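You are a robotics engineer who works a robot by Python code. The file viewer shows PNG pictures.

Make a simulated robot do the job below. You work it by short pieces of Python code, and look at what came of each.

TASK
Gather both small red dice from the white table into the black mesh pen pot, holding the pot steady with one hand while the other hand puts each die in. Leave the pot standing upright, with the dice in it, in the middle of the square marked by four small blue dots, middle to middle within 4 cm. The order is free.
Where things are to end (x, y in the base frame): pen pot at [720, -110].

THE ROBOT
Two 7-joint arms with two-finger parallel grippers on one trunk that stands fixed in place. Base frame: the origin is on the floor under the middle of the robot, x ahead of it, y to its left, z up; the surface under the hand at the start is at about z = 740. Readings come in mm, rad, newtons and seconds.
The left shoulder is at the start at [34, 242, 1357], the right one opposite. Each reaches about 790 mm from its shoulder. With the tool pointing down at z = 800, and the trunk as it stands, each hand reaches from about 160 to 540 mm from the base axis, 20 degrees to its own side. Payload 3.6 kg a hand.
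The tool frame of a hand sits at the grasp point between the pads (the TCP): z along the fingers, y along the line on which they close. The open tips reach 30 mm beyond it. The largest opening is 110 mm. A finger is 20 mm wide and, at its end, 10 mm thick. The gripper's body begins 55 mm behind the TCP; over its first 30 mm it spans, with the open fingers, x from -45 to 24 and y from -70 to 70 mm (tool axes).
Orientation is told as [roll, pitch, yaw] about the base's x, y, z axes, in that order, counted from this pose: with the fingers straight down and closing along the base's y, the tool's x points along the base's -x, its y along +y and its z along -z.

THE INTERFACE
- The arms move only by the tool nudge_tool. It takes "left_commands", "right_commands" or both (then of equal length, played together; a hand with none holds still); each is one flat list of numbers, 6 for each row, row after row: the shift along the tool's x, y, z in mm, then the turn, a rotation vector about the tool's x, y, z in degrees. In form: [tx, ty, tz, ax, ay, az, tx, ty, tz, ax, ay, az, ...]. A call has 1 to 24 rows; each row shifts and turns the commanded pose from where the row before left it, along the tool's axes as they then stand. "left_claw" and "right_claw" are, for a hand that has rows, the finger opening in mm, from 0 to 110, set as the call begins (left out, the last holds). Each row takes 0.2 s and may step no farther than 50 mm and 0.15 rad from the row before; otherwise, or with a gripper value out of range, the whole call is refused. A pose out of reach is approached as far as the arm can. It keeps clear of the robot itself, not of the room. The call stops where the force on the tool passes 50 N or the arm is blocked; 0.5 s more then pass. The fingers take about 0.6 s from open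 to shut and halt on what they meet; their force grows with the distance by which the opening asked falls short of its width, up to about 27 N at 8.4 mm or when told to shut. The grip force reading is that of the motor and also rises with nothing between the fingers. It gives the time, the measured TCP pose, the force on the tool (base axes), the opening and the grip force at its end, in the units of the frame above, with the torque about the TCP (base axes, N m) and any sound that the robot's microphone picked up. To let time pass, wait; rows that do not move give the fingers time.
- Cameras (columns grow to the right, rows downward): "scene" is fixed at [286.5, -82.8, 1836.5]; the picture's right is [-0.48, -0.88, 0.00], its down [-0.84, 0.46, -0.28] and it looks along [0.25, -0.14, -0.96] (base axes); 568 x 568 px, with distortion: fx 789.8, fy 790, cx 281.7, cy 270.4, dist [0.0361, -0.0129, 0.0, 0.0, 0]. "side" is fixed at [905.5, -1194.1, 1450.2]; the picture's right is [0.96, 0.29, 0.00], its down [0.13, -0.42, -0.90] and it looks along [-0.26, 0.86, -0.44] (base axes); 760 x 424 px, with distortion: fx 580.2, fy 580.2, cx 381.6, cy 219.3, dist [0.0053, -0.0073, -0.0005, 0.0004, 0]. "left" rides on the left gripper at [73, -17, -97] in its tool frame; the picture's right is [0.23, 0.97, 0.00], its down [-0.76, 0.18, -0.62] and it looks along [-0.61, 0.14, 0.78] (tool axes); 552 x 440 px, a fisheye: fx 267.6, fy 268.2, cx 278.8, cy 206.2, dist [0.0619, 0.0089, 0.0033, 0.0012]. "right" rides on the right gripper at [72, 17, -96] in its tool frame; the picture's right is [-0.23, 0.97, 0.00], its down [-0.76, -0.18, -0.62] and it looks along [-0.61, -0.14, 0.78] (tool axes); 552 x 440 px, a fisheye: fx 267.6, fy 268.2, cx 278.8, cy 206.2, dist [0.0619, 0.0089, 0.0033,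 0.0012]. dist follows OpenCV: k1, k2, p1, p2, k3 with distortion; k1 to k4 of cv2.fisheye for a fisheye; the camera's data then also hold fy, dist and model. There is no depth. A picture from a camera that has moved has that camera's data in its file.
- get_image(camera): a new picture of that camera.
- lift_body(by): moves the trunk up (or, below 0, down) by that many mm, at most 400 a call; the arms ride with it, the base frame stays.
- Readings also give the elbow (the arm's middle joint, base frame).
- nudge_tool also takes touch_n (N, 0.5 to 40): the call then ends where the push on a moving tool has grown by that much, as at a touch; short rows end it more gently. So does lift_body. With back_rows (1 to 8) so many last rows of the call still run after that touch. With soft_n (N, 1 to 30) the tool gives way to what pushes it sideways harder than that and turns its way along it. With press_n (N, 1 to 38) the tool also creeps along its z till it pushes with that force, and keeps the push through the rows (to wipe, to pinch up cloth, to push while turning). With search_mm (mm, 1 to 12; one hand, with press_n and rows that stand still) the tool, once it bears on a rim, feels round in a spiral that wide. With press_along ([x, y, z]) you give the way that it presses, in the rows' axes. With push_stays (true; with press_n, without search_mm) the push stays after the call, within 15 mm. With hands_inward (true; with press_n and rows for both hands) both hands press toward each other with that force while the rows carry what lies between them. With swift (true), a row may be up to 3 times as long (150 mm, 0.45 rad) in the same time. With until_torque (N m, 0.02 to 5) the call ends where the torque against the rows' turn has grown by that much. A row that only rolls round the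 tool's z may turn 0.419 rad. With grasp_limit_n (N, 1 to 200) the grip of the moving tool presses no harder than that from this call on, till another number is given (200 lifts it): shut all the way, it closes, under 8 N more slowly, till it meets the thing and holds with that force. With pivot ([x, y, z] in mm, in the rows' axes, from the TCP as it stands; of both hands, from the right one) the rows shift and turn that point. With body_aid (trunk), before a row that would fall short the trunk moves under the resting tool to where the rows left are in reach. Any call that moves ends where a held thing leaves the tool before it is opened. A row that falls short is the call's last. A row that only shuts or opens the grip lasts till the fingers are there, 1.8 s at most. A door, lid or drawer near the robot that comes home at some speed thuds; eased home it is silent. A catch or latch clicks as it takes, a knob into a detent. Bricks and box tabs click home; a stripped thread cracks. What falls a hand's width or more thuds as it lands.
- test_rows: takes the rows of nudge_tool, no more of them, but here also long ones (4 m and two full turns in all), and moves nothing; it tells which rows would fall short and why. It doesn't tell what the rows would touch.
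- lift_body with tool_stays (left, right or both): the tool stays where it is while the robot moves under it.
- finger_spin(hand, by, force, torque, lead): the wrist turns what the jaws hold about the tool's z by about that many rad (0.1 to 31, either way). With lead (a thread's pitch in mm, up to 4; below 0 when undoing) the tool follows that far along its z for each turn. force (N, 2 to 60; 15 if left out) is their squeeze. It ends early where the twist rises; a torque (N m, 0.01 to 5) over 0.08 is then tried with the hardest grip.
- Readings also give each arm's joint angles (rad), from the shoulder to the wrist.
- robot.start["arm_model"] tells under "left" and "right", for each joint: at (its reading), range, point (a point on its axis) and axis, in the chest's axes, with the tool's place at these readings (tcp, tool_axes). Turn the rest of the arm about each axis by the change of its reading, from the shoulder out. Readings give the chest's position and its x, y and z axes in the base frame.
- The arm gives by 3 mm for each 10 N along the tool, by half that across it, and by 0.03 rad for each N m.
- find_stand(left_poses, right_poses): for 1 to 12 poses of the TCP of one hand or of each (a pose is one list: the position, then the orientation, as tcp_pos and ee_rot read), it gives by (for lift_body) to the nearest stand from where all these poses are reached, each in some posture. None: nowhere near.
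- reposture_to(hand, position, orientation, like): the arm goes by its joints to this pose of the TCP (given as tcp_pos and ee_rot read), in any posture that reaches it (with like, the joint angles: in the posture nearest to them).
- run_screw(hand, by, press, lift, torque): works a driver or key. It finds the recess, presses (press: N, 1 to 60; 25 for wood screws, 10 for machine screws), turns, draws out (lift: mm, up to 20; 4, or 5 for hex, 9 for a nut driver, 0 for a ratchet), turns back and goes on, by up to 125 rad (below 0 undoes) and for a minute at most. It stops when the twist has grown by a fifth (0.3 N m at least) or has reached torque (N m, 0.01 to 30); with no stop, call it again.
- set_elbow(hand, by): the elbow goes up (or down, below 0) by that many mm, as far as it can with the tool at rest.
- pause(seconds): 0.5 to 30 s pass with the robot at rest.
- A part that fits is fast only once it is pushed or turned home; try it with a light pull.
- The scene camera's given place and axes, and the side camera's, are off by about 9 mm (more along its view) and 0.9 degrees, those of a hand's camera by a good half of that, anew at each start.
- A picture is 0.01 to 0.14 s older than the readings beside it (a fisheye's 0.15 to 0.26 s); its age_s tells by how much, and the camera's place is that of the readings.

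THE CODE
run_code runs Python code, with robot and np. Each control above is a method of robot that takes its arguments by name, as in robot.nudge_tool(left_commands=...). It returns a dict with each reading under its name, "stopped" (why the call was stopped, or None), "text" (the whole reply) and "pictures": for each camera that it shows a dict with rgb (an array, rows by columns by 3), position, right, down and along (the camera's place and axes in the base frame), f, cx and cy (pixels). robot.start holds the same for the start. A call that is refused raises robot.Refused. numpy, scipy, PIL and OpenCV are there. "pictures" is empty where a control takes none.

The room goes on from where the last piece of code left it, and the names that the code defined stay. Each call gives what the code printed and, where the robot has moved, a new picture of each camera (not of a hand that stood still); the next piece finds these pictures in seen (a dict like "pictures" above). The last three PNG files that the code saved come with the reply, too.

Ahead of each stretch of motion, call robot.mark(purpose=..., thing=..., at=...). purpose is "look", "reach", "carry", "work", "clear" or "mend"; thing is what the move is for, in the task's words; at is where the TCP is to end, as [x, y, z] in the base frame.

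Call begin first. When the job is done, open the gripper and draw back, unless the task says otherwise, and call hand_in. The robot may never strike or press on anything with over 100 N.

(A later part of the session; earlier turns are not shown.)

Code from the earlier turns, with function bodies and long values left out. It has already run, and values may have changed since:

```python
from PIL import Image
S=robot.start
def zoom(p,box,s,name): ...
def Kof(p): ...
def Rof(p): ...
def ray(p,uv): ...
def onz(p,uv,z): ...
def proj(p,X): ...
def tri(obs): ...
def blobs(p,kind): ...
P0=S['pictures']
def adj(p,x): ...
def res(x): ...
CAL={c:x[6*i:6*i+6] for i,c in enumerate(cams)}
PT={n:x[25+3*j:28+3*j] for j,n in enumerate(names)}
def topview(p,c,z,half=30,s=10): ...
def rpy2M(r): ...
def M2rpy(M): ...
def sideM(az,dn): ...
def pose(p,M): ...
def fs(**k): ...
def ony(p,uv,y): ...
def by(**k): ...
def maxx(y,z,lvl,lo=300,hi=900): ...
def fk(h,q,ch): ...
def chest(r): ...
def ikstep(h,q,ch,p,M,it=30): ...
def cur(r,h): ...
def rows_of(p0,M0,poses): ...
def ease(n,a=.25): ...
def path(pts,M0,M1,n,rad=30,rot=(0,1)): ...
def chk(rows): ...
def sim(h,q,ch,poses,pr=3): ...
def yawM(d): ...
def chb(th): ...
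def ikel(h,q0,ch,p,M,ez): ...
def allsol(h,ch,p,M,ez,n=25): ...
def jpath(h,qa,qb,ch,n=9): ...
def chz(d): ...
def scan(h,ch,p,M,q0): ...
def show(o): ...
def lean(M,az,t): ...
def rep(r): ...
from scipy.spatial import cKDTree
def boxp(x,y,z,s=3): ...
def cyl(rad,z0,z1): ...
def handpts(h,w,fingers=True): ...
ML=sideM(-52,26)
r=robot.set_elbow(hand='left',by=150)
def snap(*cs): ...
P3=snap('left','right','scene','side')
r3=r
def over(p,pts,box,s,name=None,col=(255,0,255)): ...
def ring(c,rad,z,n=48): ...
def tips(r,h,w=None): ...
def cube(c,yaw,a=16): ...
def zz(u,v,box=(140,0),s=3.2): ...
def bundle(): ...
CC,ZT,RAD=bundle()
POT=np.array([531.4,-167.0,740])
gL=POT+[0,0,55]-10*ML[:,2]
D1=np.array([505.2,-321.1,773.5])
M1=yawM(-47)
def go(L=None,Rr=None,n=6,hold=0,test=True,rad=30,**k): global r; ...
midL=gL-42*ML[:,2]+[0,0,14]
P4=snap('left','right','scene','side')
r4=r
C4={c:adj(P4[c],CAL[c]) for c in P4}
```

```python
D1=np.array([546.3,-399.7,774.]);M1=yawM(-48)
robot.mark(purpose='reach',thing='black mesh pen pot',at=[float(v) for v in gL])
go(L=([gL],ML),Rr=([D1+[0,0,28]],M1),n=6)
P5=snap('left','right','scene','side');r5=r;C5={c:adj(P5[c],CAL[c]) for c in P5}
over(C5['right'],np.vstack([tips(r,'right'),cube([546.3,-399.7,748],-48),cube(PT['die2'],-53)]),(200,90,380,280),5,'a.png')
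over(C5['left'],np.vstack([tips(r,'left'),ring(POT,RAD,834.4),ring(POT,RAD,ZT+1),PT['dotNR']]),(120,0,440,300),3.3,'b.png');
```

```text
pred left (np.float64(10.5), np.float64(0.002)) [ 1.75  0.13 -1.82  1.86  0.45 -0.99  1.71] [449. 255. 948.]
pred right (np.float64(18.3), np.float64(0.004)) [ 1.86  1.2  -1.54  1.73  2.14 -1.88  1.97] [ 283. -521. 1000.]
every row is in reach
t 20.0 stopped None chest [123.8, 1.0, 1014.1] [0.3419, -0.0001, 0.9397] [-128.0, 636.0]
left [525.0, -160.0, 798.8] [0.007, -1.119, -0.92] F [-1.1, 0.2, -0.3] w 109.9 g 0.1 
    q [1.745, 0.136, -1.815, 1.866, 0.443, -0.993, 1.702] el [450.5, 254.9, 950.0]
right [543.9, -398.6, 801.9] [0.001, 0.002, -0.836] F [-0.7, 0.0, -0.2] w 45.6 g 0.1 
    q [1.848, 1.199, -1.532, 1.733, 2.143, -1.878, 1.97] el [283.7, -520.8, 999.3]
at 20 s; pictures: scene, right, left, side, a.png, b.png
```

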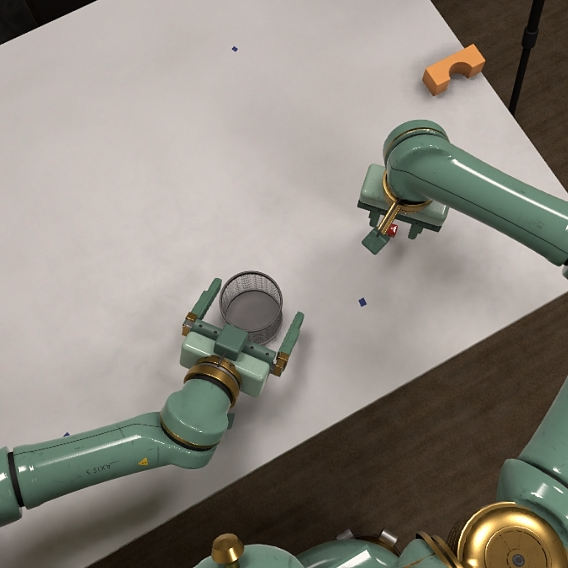

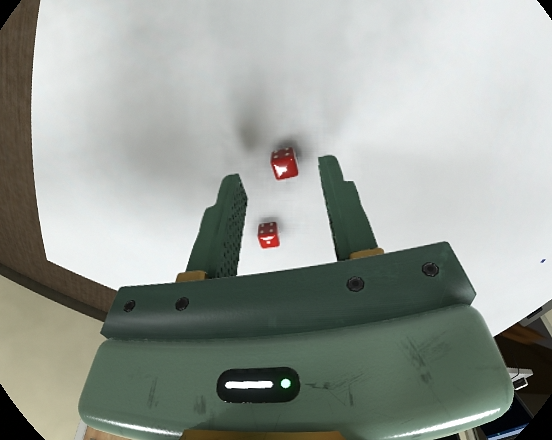

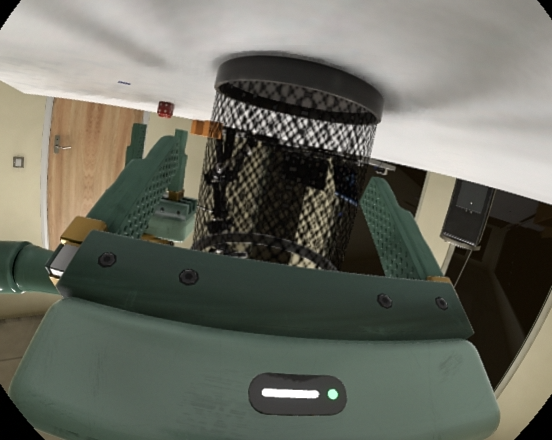

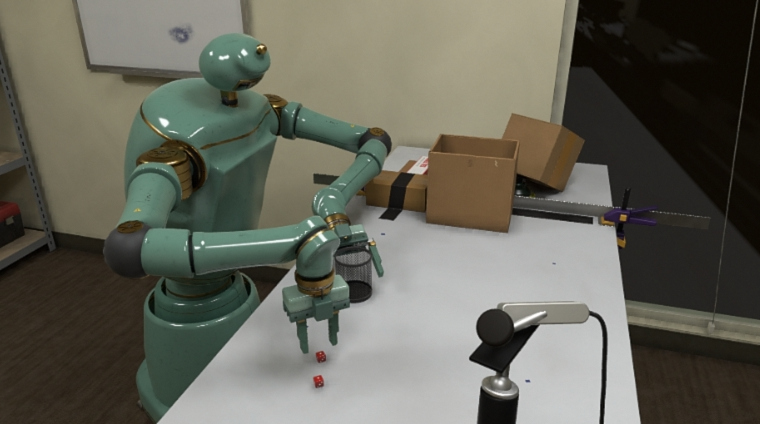

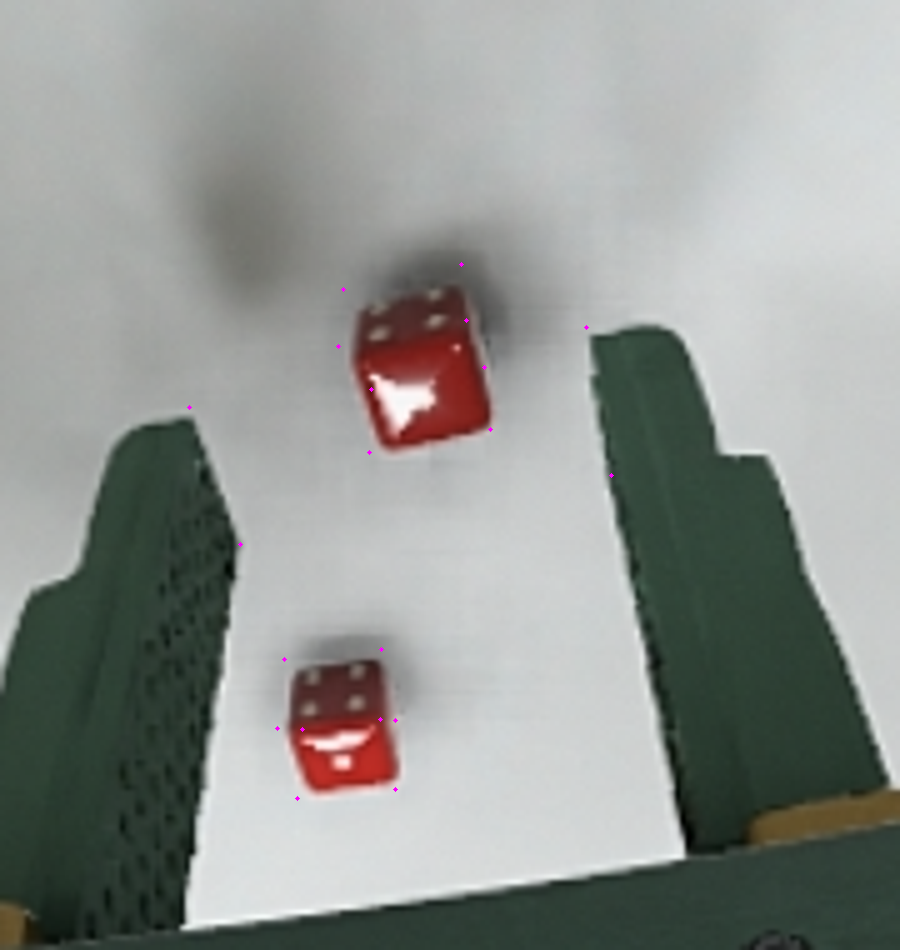

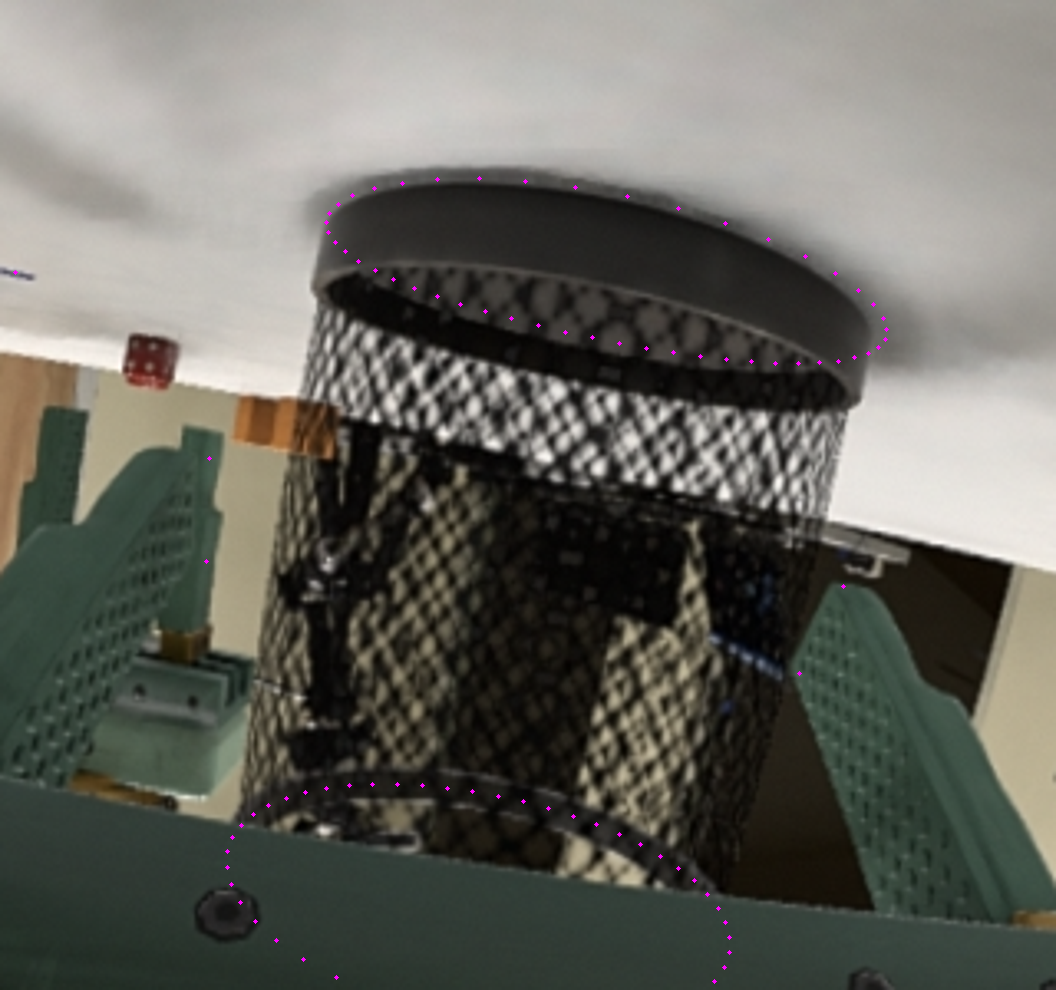

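```python
D1=np.array([546.8,-399.8,774.])
robot.mark(purpose='reach',thing='small red die',at=[float(v) for v in D1])
p,M=cur(r,'right');rows=rows_of(p,M,path([p,D1],M,M1,5))
r=robot.nudge_tool(left_commands=[0.]*len(rows),right_commands=rows,left_claw=0,grasp_limit_n=14);rep(r)
P6=snap('right','left','side');print(blobs(P6['right'],'red'))
```

```text
t 21.9 stopped None chest [124.0, 0.9, 1014.0] [0.3422, -0.0002, 0.9396] [-128.0, 636.0]
left [524.5, -160.1, 798.7] [-0.003, -1.123, -0.903] F [0.2, -0.5, 0.6] w 79.5 g 12.4 
    q [1.737, 0.136, -1.808, 1.868, 0.438, -1.005, 1.709] el [446.9, 258.5, 946.1]
right [547.2, -401.9, 773.7] [-0.003, 0.002, -0.846] F [0.9, 0.1, -0.1] w 45.6 g 0.0 
    q [1.787, 1.185, -1.536, 1.71, 2.073, -1.801, 1.934] el [284.6, -521.7, 993.3]
[([281.3, 187.3], 508), ([265.2, 263.4], 317)]
at 22 s; pictures: scene, right, left, side
```

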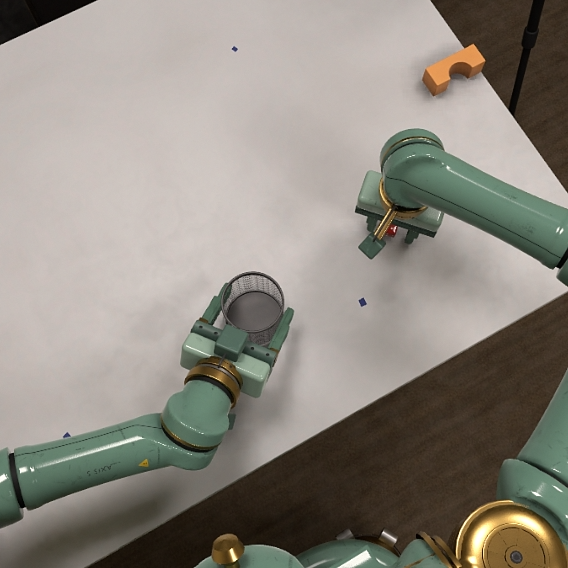

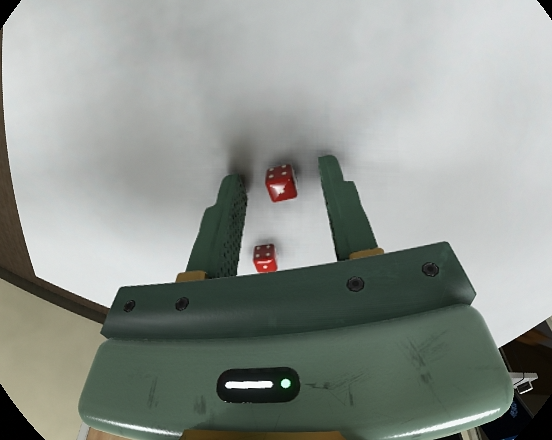

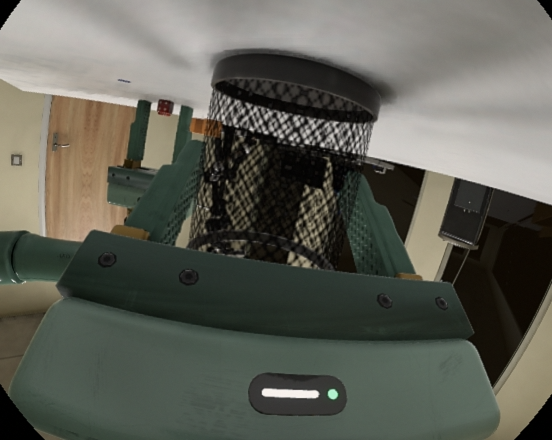

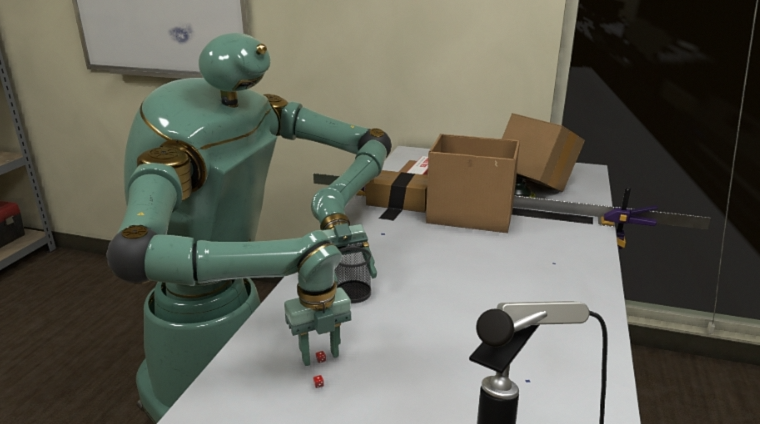

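```python
r=robot.nudge_tool(right_commands=[0.]*6,right_claw=0,grasp_limit_n=14);rep(r)
P7=snap('scene','left');C7={c:adj(P7[c],CAL[c]) for c in P7}
POT=np.array([530.3,-167.9,740])
over(C7['scene'],ring(POT,RAD,834.4),(170,250,320,400),6,'a.png')
MP=yawM(-44);IN=POT+[0,0,76]-3*MP[:,0]
pL,MLm=cur(r,'left');TL=cKDTree(handpts('left',80)@MLm.T+pL);TP=cKDTree(np.vstack([cyl(41,0,97),cyl(37,0,97)])+POT)
def clear(P,w):
    H=handpts('right',w)
    for p,M in P: A=H@M.T+p;print(p.round(0),'left %.0f pot %.0f'%(TL.query(A[::3],distance_upper_bound=80)[0].min(),TP.query(A[::3],distance_upper_bound=80)[0].min()))
p,M=cur(r,'right')
way=[p+[0,0,70],[535,-270,905],[IN[0],IN[1],905],[IN[0],IN[1],882]]
clear(path([p]+way,M,MP,14,rad=50)+[(IN+[0,0,z],MP) for z in (45,30,15,0)],16)
```

```text
t 23.5 stopped None chest [124.0, 0.9, 1014.0] [0.3422, -0.0002, 0.9396] [-128.0, 636.0]
left [524.5, -160.0, 798.7] [-0.001, -1.123, -0.904] F [0.0, 0.0, 0.4] w 79.5 g 12.1 
    q [1.737, 0.136, -1.808, 1.868, 0.438, -1.007, 1.709] el [446.9, 258.5, 946.1]
right [547.7, -399.9, 775.7] [-0.003, 0.0, -0.846] F [-0.4, 0.3, 0.6] w 15.4 g 12.0 
    q [1.787, 1.185, -1.536, 1.714, 2.072, -1.801, 1.937] el [284.6, -521.7, 993.3]
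[ 548. -400.  782.] left inf pot inf
[ 548. -400.  797.] left inf pot inf
[ 548. -399.  820.] left inf pot inf
[ 546. -386.  845.] left inf pot inf
[ 544. -363.  862.] left inf pot inf
[ 542. -337.  874.] left inf pot inf
[ 539. -311.  886.] left inf pot inf
[ 537. -284.  896.] left inf pot 65
[ 535. -256.  902.] left inf pot 47
[ 534. -227.  905.] left 78 pot 39
[ 533. -199.  904.] left 55 pot 38
[ 533. -176.  900.] left 37 pot 35
[ 532. -170.  888.] left 31 pot 27
[ 532. -170.  882.] left 31 pot 22
[ 532. -170.  861.] left 29 pot 15
[ 532. -170.  846.] left 23 pot 13
[ 532. -170.  831.] left 21 pot 10
[ 532. -170.  816.] left 17 pot 10
at 24 s; pictures: scene, right, side, a.png
```

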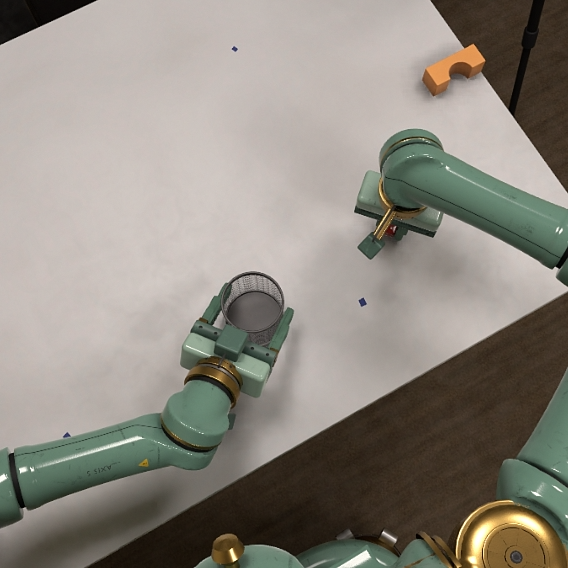

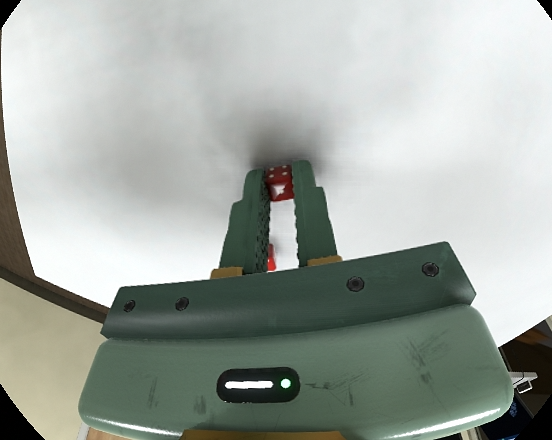

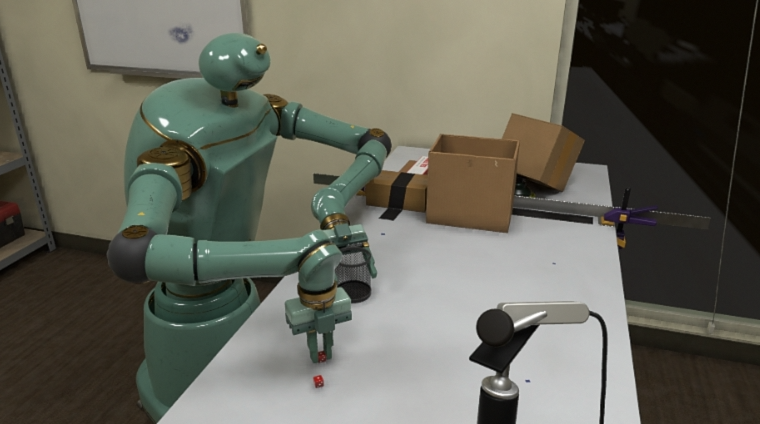

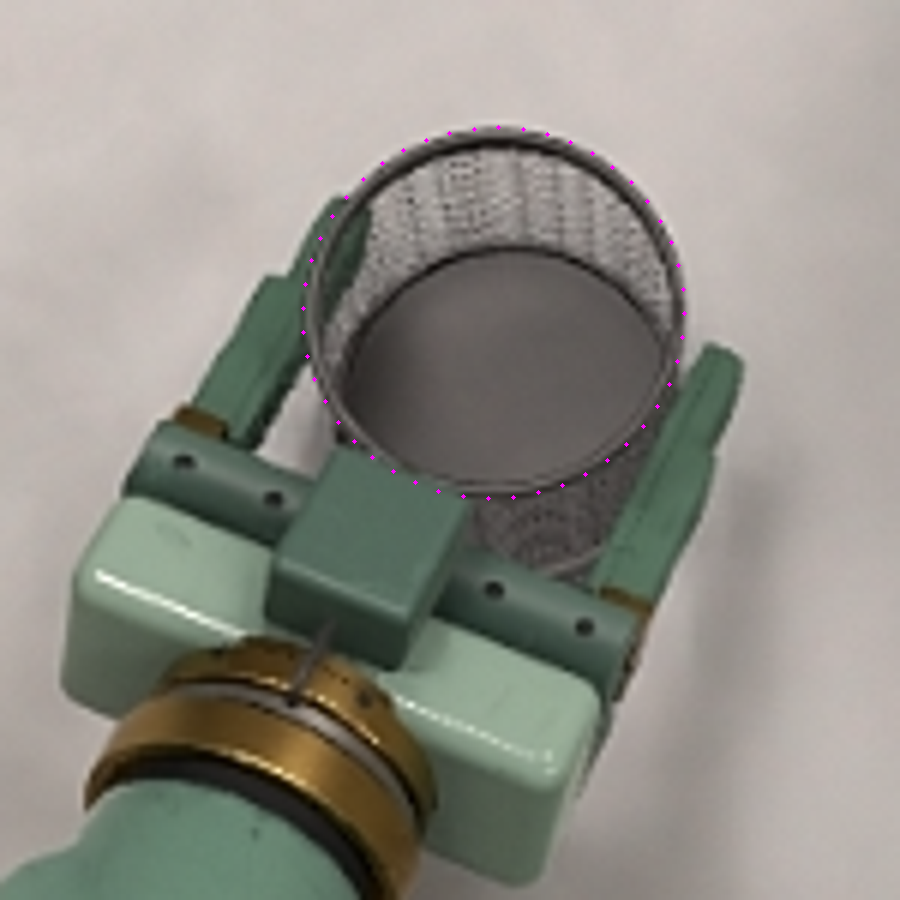

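```python
robot.mark(purpose='carry',thing='small red die',at=[float(v) for v in IN])
way=[p+[0,0,60],[536,-270,895],[IN[0],IN[1],895],[IN[0],IN[1],868]]
go(Rr=(way,MP),n=13,rad=50)
P8=snap('right','left','side');C8={c:adj(P8[c],CAL[c]) for c in P8}
over(C8['right'],np.vstack([ring(POT,RAD,834.4),tips(r,'right')]),(130,20,430,300),3.5,'a.png');zoom(P8['side'],(290,160,420,310),7,'b.png')
```

```text
pred right (np.float64(30.5), np.float64(0.008)) [ 2.06  0.72 -1.58  1.89  2.34 -1.97  2.59] [ 394. -424. 1043.]
every row is in reach
t 26.4 stopped None chest [124.1, 1.0, 1014.0] [0.3423, -0.0001, 0.9396] [-128.0, 636.0]
left [524.5, -159.9, 798.7] [-0.003, -1.123, -0.903] F [0.2, 0.1, -0.4] w 79.5 g 12.4 
    q [1.737, 0.136, -1.808, 1.869, 0.438, -1.005, 1.709] el [446.9, 258.5, 946.1]
right [532.5, -169.1, 864.9] [0.002, -0.002, -0.769] F [-0.9, -0.5, -0.5] w 15.4 g 12.1 
    q [2.066, 0.714, -1.602, 1.892, 2.33, -1.95, 2.581] el [390.5, -423.2, 1044.9]
at 26 s; pictures: scene, right, side, a.png, b.png
```

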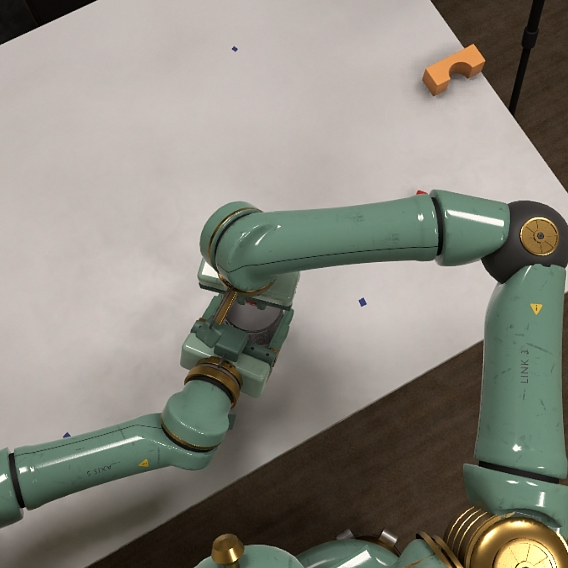

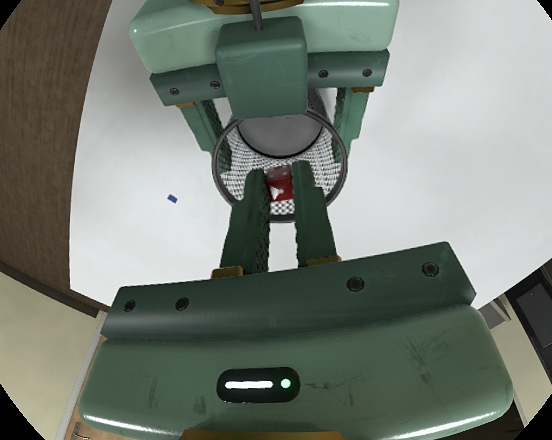

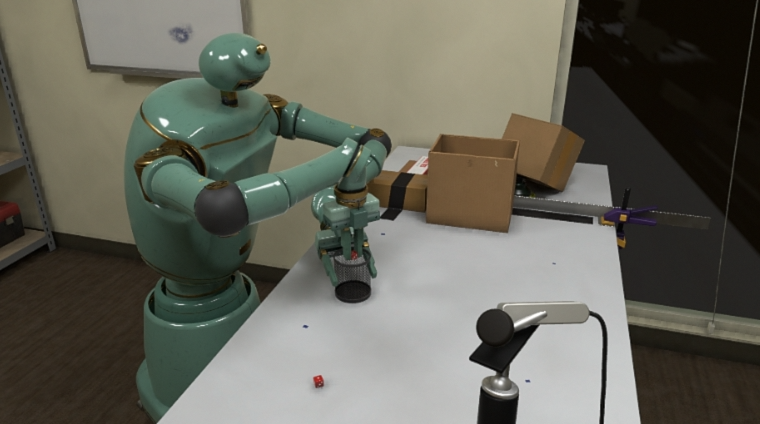

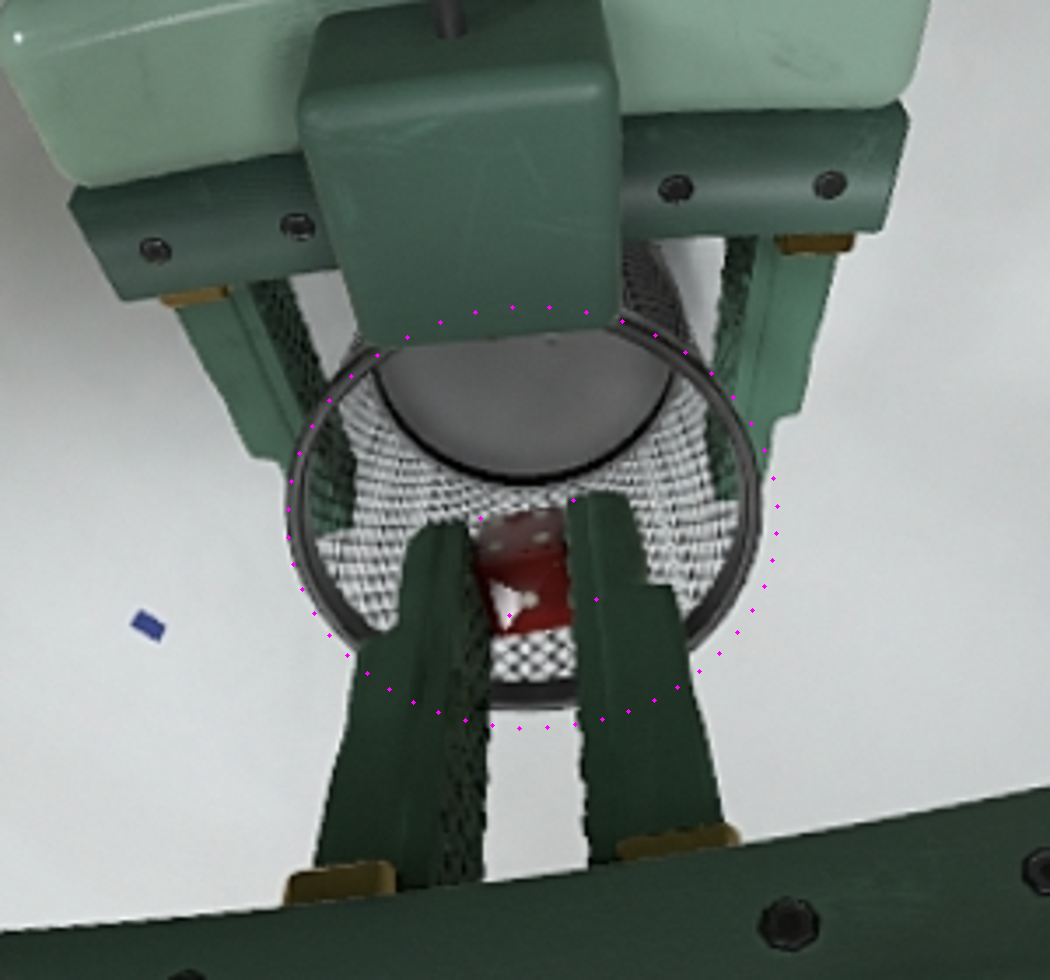

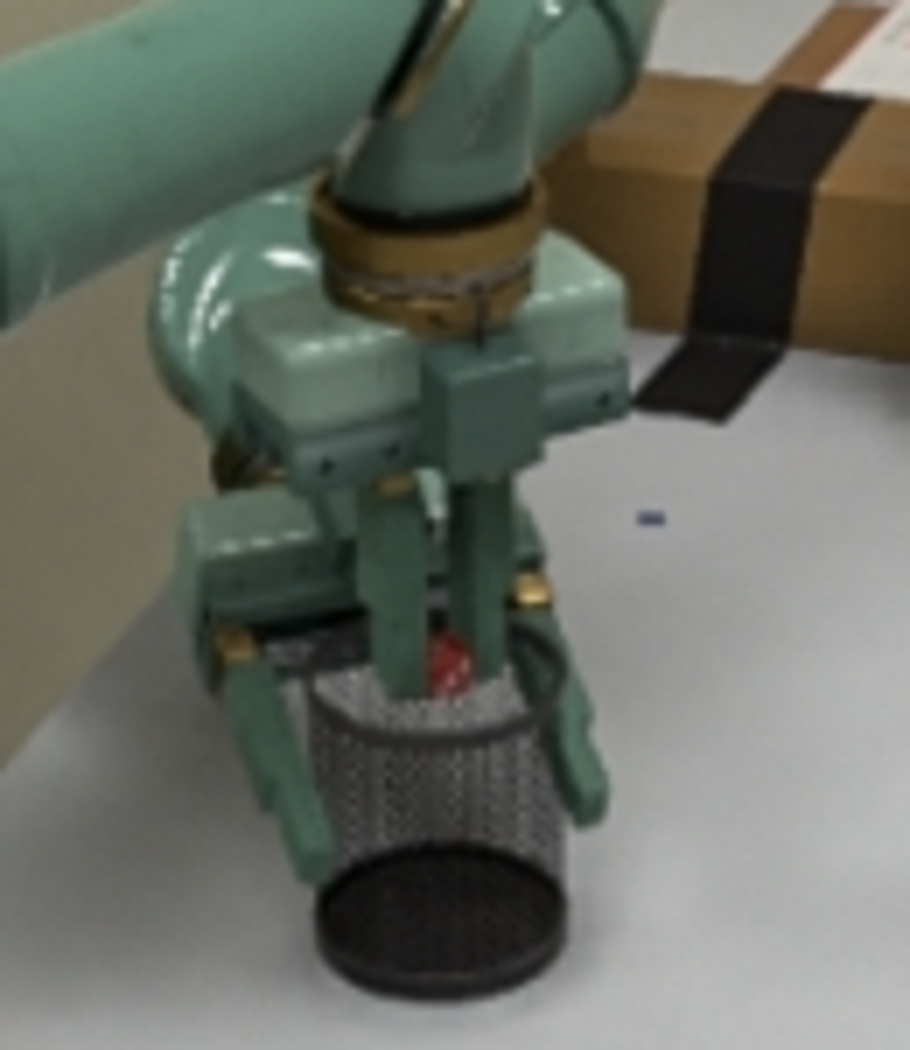

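```python
p,M=cur(r,'right')
go(Rr=([p+[0,0,-55]],M),n=5)
if r['stopped'] is None and np.linalg.norm(r['right_force'])<4:
    robot.mark(purpose='clear',thing='small red die',at=[float(IN[0]),float(IN[1]),890.])
    r=robot.nudge_tool(right_commands=[0.]*6,right_claw=24);rep(r);print(r['text'][-150:])
P9=snap('left','side');Image.fromarray(P9['left']['rgb']).save('a.png');zoom(P9['side'],(290,180,420,400),5,'b.png')
```

```text
pred right (np.float64(13.9), np.float64(0.0)) [ 1.93  0.72 -1.61  1.9   2.16 -1.87  2.55] [ 396. -425. 1009.]
every row is in reach
t 27.9 stopped None chest [124.1, 1.0, 1014.0] [0.3422, -0.0001, 0.9396] [-128.0, 636.0]
left [524.5, -159.9, 798.7] [-0.003, -1.123, -0.903] F [-0.7, 0.2, -0.3] w 79.5 g 12.6 
    q [1.737, 0.136, -1.808, 1.868, 0.44, -1.005, 1.709] el [446.9, 258.5, 946.1]
right [529.7, -170.1, 811.1] [0.002, -0.002, -0.769] F [0.2, 0.0, -0.4] w 15.4 g 12.0 
    q [1.941, 0.723, -1.618, 1.911, 2.162, -1.859, 2.545] el [395.3, -425.7, 1011.4]
t 28.4 stopped None chest [124.1, 1.0, 1014.0] [0.3423, -0.0001, 0.9396] [-128.0, 636.0]
left [524.5, -159.9, 798.7] [-0.001, -1.123, -0.903] F [1.0, 0.4, -0.5] w 79.5 g 11.3 
    q [1.737, 0.136, -1.808, 1.868, 0.438, -1.005, 1.709] el [446.9, 258.5, 946.1]
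right [530.1, -170.0, 810.9] [0.002, 0.0, -0.769] F [-0.7, 0.9, -0.1] w 24.2 g 0.2 
    q [1.941, 0.721, -1.618, 1.908, 2.162, -1.857, 2.545] el [395.3, -425.7, 1011.4]
128.0, 636.0]
chest position: [124.1, 1.0, 1014.0]
chest axes: [[0.9396, 0.0, -0.3423], [0.0, 1.0, 0.0001], [0.3423, -0.0001, 0.9396]]
stops so far: 1
at 28 s; pictures: scene, right, side, a.png, b.png
```

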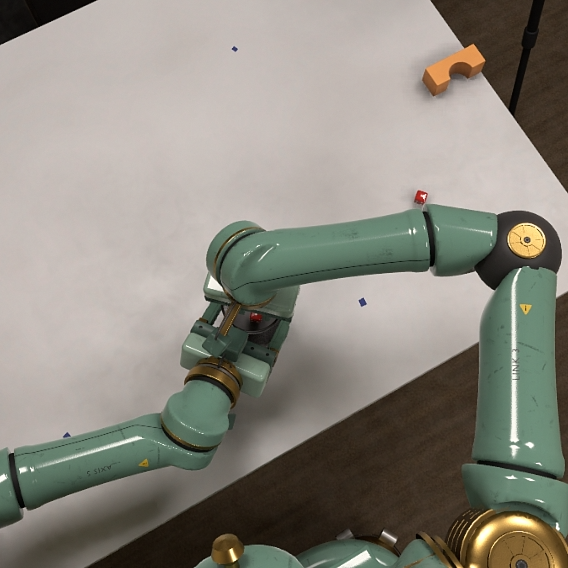

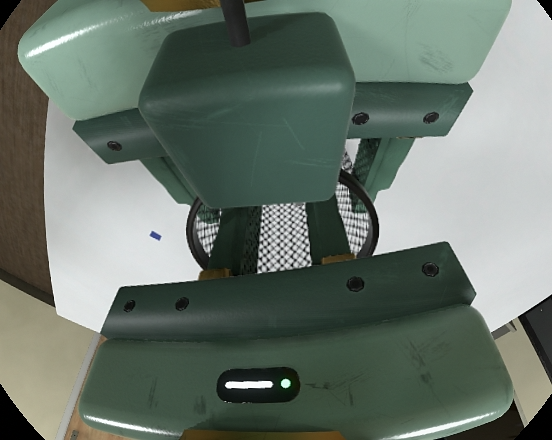

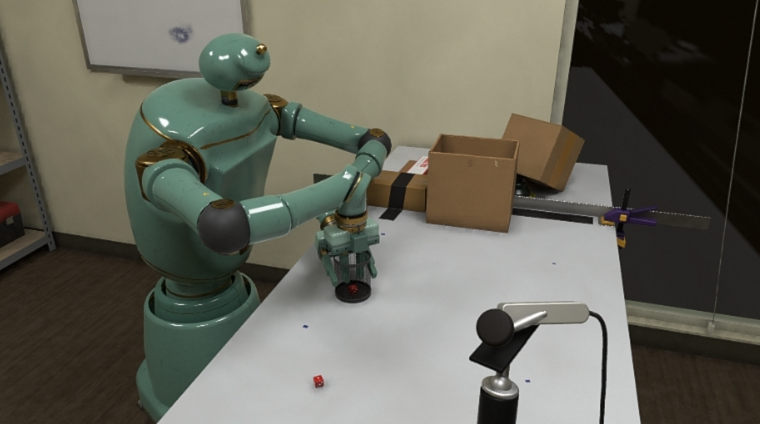

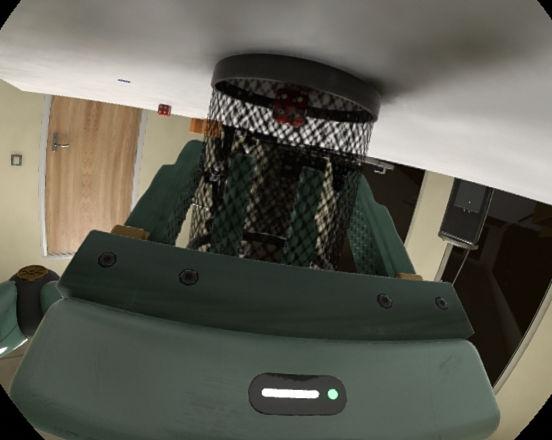

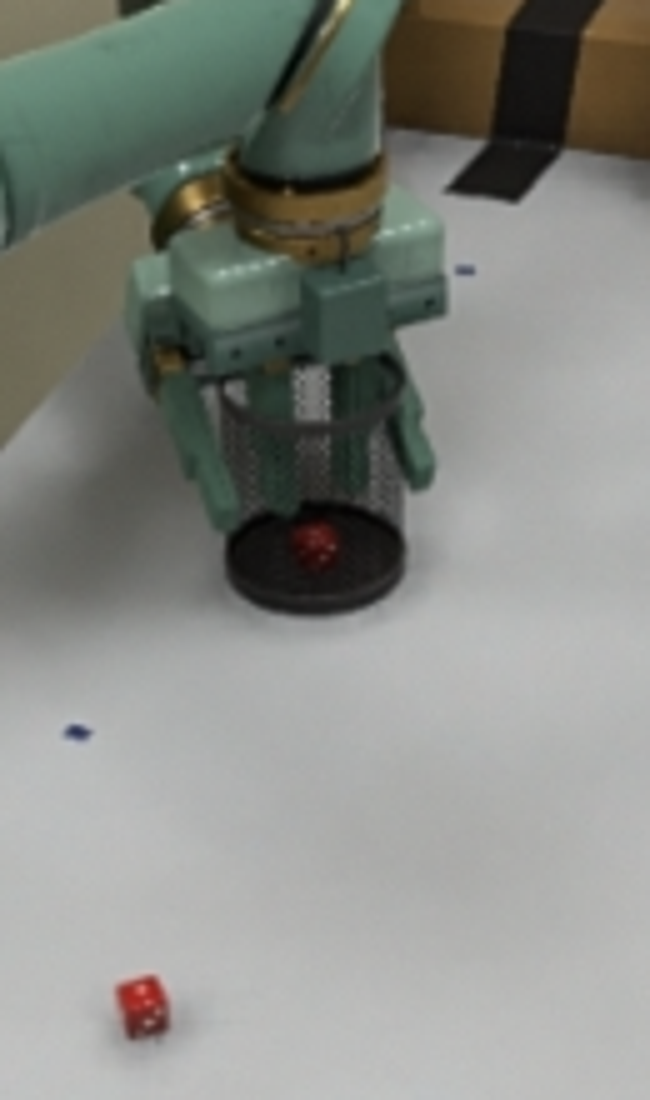

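```python
D2=np.array([569.0,-464.0,774.]);M2=yawM(-52)
robot.mark(purpose='reach',thing='small red die',at=[float(v) for v in D2])
p,M=cur(r,'right')
way=[[p[0],p[1],902],[555,-370,890],D2+[0,0,50]]
clear(path([p]+way,M,M2,14,rad=35,rot=(.25,1))[:8],24)
go(Rr=(way,M2,(.25,1)),n=14,rad=35)
P10=snap('right','side');C10={c:adj(P10[c],CAL[c]) for c in P10}
for c in P10: print(c,[(b,onz(C10[c],b[0],750).round(1)) for b in blobs(P10[c],'red') if b[1]>20])
over(C10['right'],np.vstack([tips(r,'right'),cube([569,-464,748],-52)]),(200,90,380,280),5,'a.png');
```

```text
[ 530. -170.  819.] left 12 pot 6
[ 530. -170.  837.] left 15 pot 6
[ 530. -170.  865.] left 27 pot 11
[ 532. -183.  896.] left 40 pot 30
[ 536. -218.  899.] left 71 pot 33
[ 540. -253.  897.] left inf pot 41
[ 545. -288.  895.] left inf pot 67
[ 549. -324.  893.] left inf pot inf
pred right (np.float64(35.5), np.float64(0.017)) [ 1.9   1.19 -1.52  1.49  2.2  -1.95  1.84] [ 285. -520. 1006.]
every row is in reach
t 31.6 stopped None chest [124.4, -2.3, 1013.2] [0.3434, -0.0003, 0.9392] [-128.0, 636.0]
left [524.5, -160.0, 798.7] [-0.001, -1.123, -0.903] F [0.4, -0.2, 0.3] w 79.5 g 12.5 
    q [1.738, 0.136, -1.806, 1.871, 0.442, -1.009, 1.707] el [452.5, 258.2, 946.4]
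right [573.2, -464.5, 823.6] [0.001, -0.001, -0.901] F [0.5, 0.1, 0.4] w 24.2 g 0.0 
    q [1.895, 1.183, -1.513, 1.475, 2.194, -1.957, 1.831] el [284.9, -520.6, 1004.0]
right [(([279.3, 146.9], 311), array([ 572.5, -465.6,  750. ]))]
side [(([7.4, 208.8], 82), array([-563.2,  -55.2,  750. ])), (([352.8, 287.0], 25), array([ 526.6, -159.2,  750. ])), (([317.8, 379.7], 60), array([ 568.1, -463.6,  750. ]))]
at 32 s; pictures: scene, right, side, a.png
```

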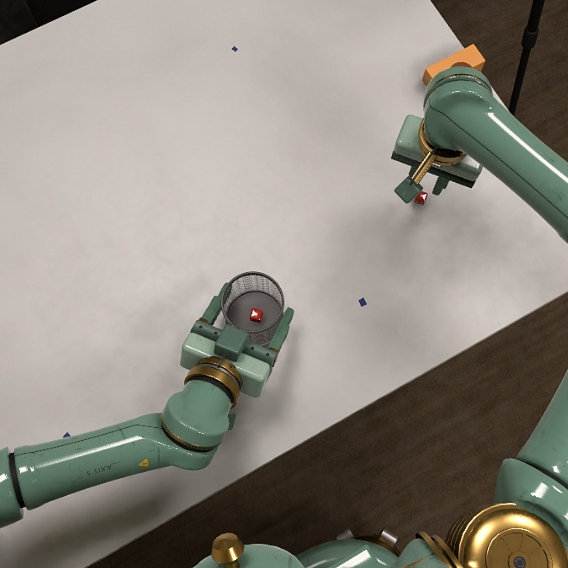

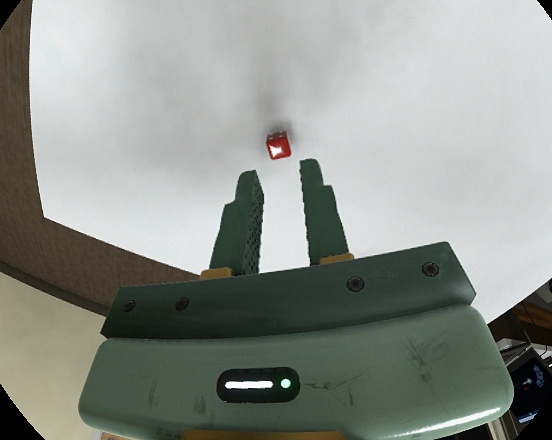

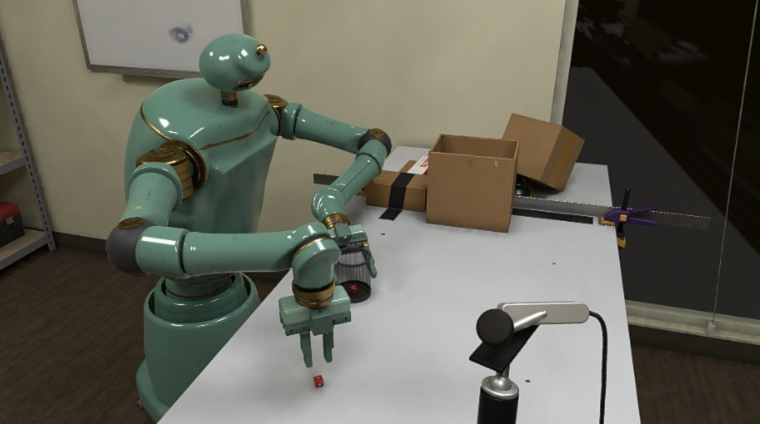

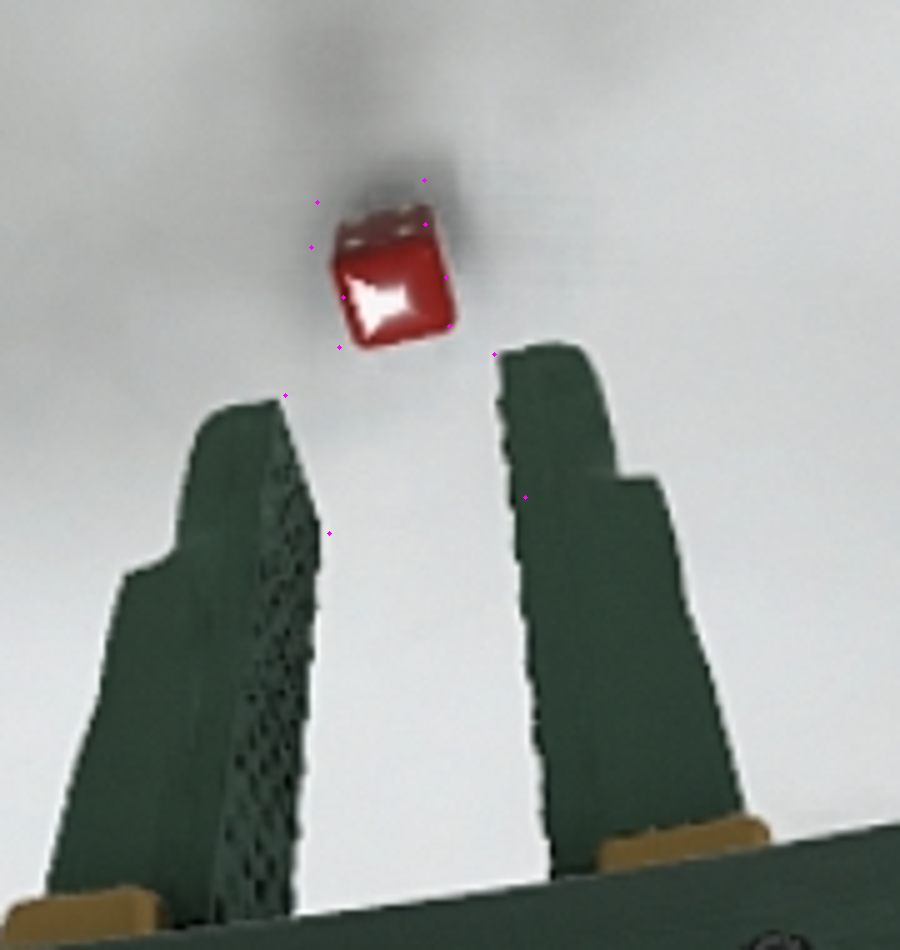

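```python
p,M=cur(r,'right')
go(Rr=([p+[-2,0,-49.5]],M),n=5,right_claw=42)
b=[x_ for x_ in blobs(snap('right')['right'],'red') if x_[1]>150];print(b)
if b and np.linalg.norm(np.array(b[0][0])-[281,187])<11:
    r=robot.nudge_tool(right_commands=[0.]*6,right_claw=0,grasp_limit_n=14);rep(r)
```

```text
pred right (np.float64(12.5), np.float64(0.0)) [ 1.79  1.18 -1.52  1.48  2.09 -1.8   1.76] [ 288. -521.  988.]
every row is in reach
t 33.0 stopped None chest [124.4, -2.3, 1013.2] [0.3434, -0.0003, 0.9392] [-128.0, 636.0]
left [524.5, -160.0, 798.7] [-0.001, -1.123, -0.903] F [0.2, -0.9, -0.1] w 79.5 g 12.0 
    q [1.738, 0.136, -1.806, 1.871, 0.442, -1.009, 1.707] el [452.5, 258.2, 946.4]
right [572.1, -464.2, 775.4] [-0.001, -0.001, -0.901] F [0.1, -0.4, 0.0] w 42.2 g 0.2 
    q [1.784, 1.182, -1.515, 1.475, 2.089, -1.806, 1.761] el [285.4, -517.7, 988.6]
[([277.7, 185.1], 459)]
t 34.8 stopped None chest [124.4, -2.2, 1013.2] [0.3434, -0.0002, 0.9392] [-128.0, 636.0]
left [524.5, -160.0, 798.7] [-0.001, -1.123, -0.903] F [1.0, -0.4, 0.0] w 79.5 g 12.1 
    q [1.738, 0.136, -1.806, 1.871, 0.442, -1.009, 1.707] el [452.5, 258.2, 946.4]
right [572.1, -464.3, 775.7] [-0.004, 0.001, -0.9] F [0.6, 0.0, 0.5] w 15.1 g 13.0 
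    q [1.785, 1.178, -1.515, 1.47, 2.094, -1.812, 1.761] el [285.4, -517.7, 988.6]
at 35 s; pictures: scene, right, side
```

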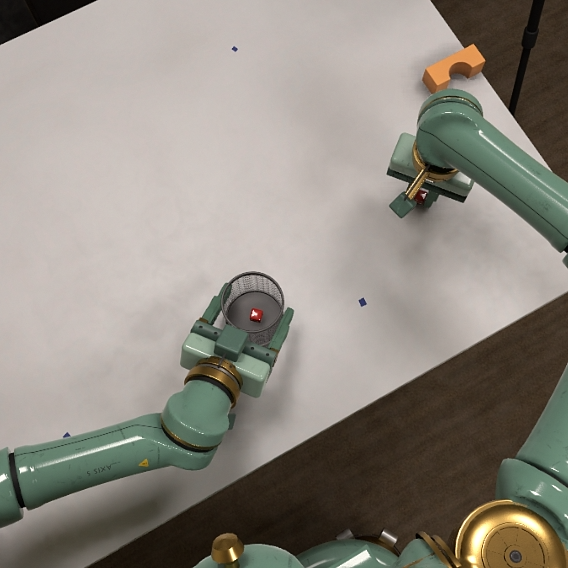

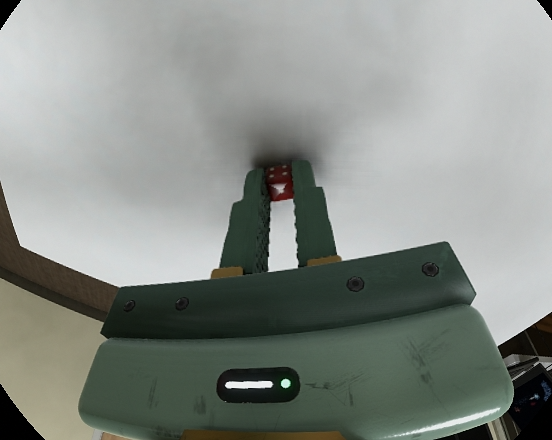

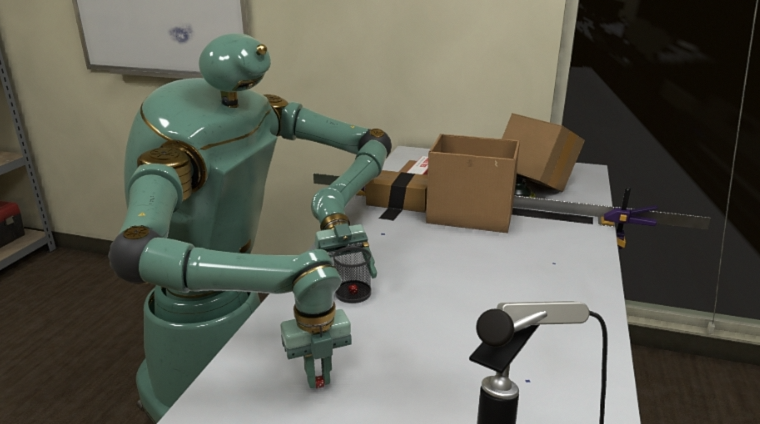

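```python
IN2=POT+[0,0,72]-5*MP[:,0]
robot.mark(purpose='carry',thing='small red die',at=[float(v) for v in IN2])
p,M=cur(r,'right')
way=[p+[0,0,55],[542,-280,895],[IN2[0],IN2[1],895],[IN2[0],IN2[1],868]]
go(Rr=(way,MP),n=14,rad=50)
p,M=cur(r,'right')
assert r['stopped'] is None and r['right_gripper_width']>12 and np.linalg.norm(p[:2]-IN2[:2])<7
go(Rr=([[IN2[0],IN2[1],848],IN2],M),n=5)
p,M=cur(r,'right')
if r['stopped'] is None and np.linalg.norm(r['right_force'])<4 and np.linalg.norm(p[:2]-IN2[:2])<4:
    robot.mark(purpose='clear',thing='small red die',at=[490.,-380.,930.])
    r=robot.nudge_tool(right_commands=[0.]*6,right_claw=23);rep(r);print(r['text'][-100:])
P9=snap('left','side');Image.fromarray(P9['left']['rgb']).save('a.png');zoom(P9['side'],(290,180,420,320),6,'b.png')
```

```text
pred right (np.float64(33.5), np.float64(0.012)) [ 2.07  0.71 -1.59  1.88  2.34 -1.97  2.59] [ 396. -425. 1043.]
every row is in reach
t 37.8 stopped None chest [124.4, -2.1, 1013.2] [0.3435, -0.0001, 0.9391] [-128.0, 636.0]
left [524.5, -159.9, 798.7] [-0.003, -1.123, -0.903] F [-1.2, -0.5, 0.4] w 79.5 g 12.3 
    q [1.738, 0.136, -1.806, 1.871, 0.442, -1.009, 1.707] el [452.5, 258.2, 946.4]
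right [532.9, -168.7, 868.2] [0.0, -0.006, -0.771] F [-0.2, -0.4, 0.7] w 15.4 g 12.7 
    q [2.077, 0.716, -1.602, 1.894, 2.339, -1.957, 2.588] el [392.9, -422.5, 1043.9]
pred right (np.float64(14.2), np.float64(0.0)) [ 1.94  0.71 -1.61  1.9   2.17 -1.87  2.55] [ 398. -426. 1010.]
every row is in reach
t 39.3 stopped None chest [124.4, -2.2, 1013.2] [0.3435, -0.0002, 0.9392] [-128.0, 636.0]
left [524.6, -159.9, 798.7] [-0.001, -1.123, -0.903] F [0.3, -0.5, 0.8] w 79.5 g 12.2 
    q [1.738, 0.136, -1.806, 1.871, 0.442, -1.009, 1.707] el [452.5, 258.2, 946.4]
right [532.9, -175.0, 810.0] [0.0, -0.006, -0.771] F [-0.1, -0.6, 0.2] w 15.4 g 12.8 
    q [1.943, 0.73, -1.618, 1.906, 2.162, -1.862, 2.539] el [391.9, -424.9, 1011.0]
t 39.8 stopped None chest [124.4, -2.1, 1013.2] [0.3435, -0.0001, 0.9392] [-128.0, 636.0]
left [524.6, -159.9, 798.7] [-0.001, -1.123, -0.903] F [-0.1, -0.1, 0.5] w 79.5 g 11.8 
    q [1.738, 0.136, -1.806, 1.871, 0.442, -1.009, 1.707] el [452.5, 258.2, 946.4]
right [532.6, -174.6, 810.4] [0.0, -0.006, -0.771] F [0.1, -0.1, -0.4] w 23.2 g 0.0 
    q [1.944, 0.728, -1.618, 1.906, 2.164, -1.864, 2.543] el [391.9, -424.9, 1011.0]

chest axes: [[0.9392, 0.0, -0.3435], [0.0, 1.0, 0.0001], [0.3435, -0.0001, 0.9392]]
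stops so far: 1
at 40 s; pictures: scene, right, side, a.png, b.png
```

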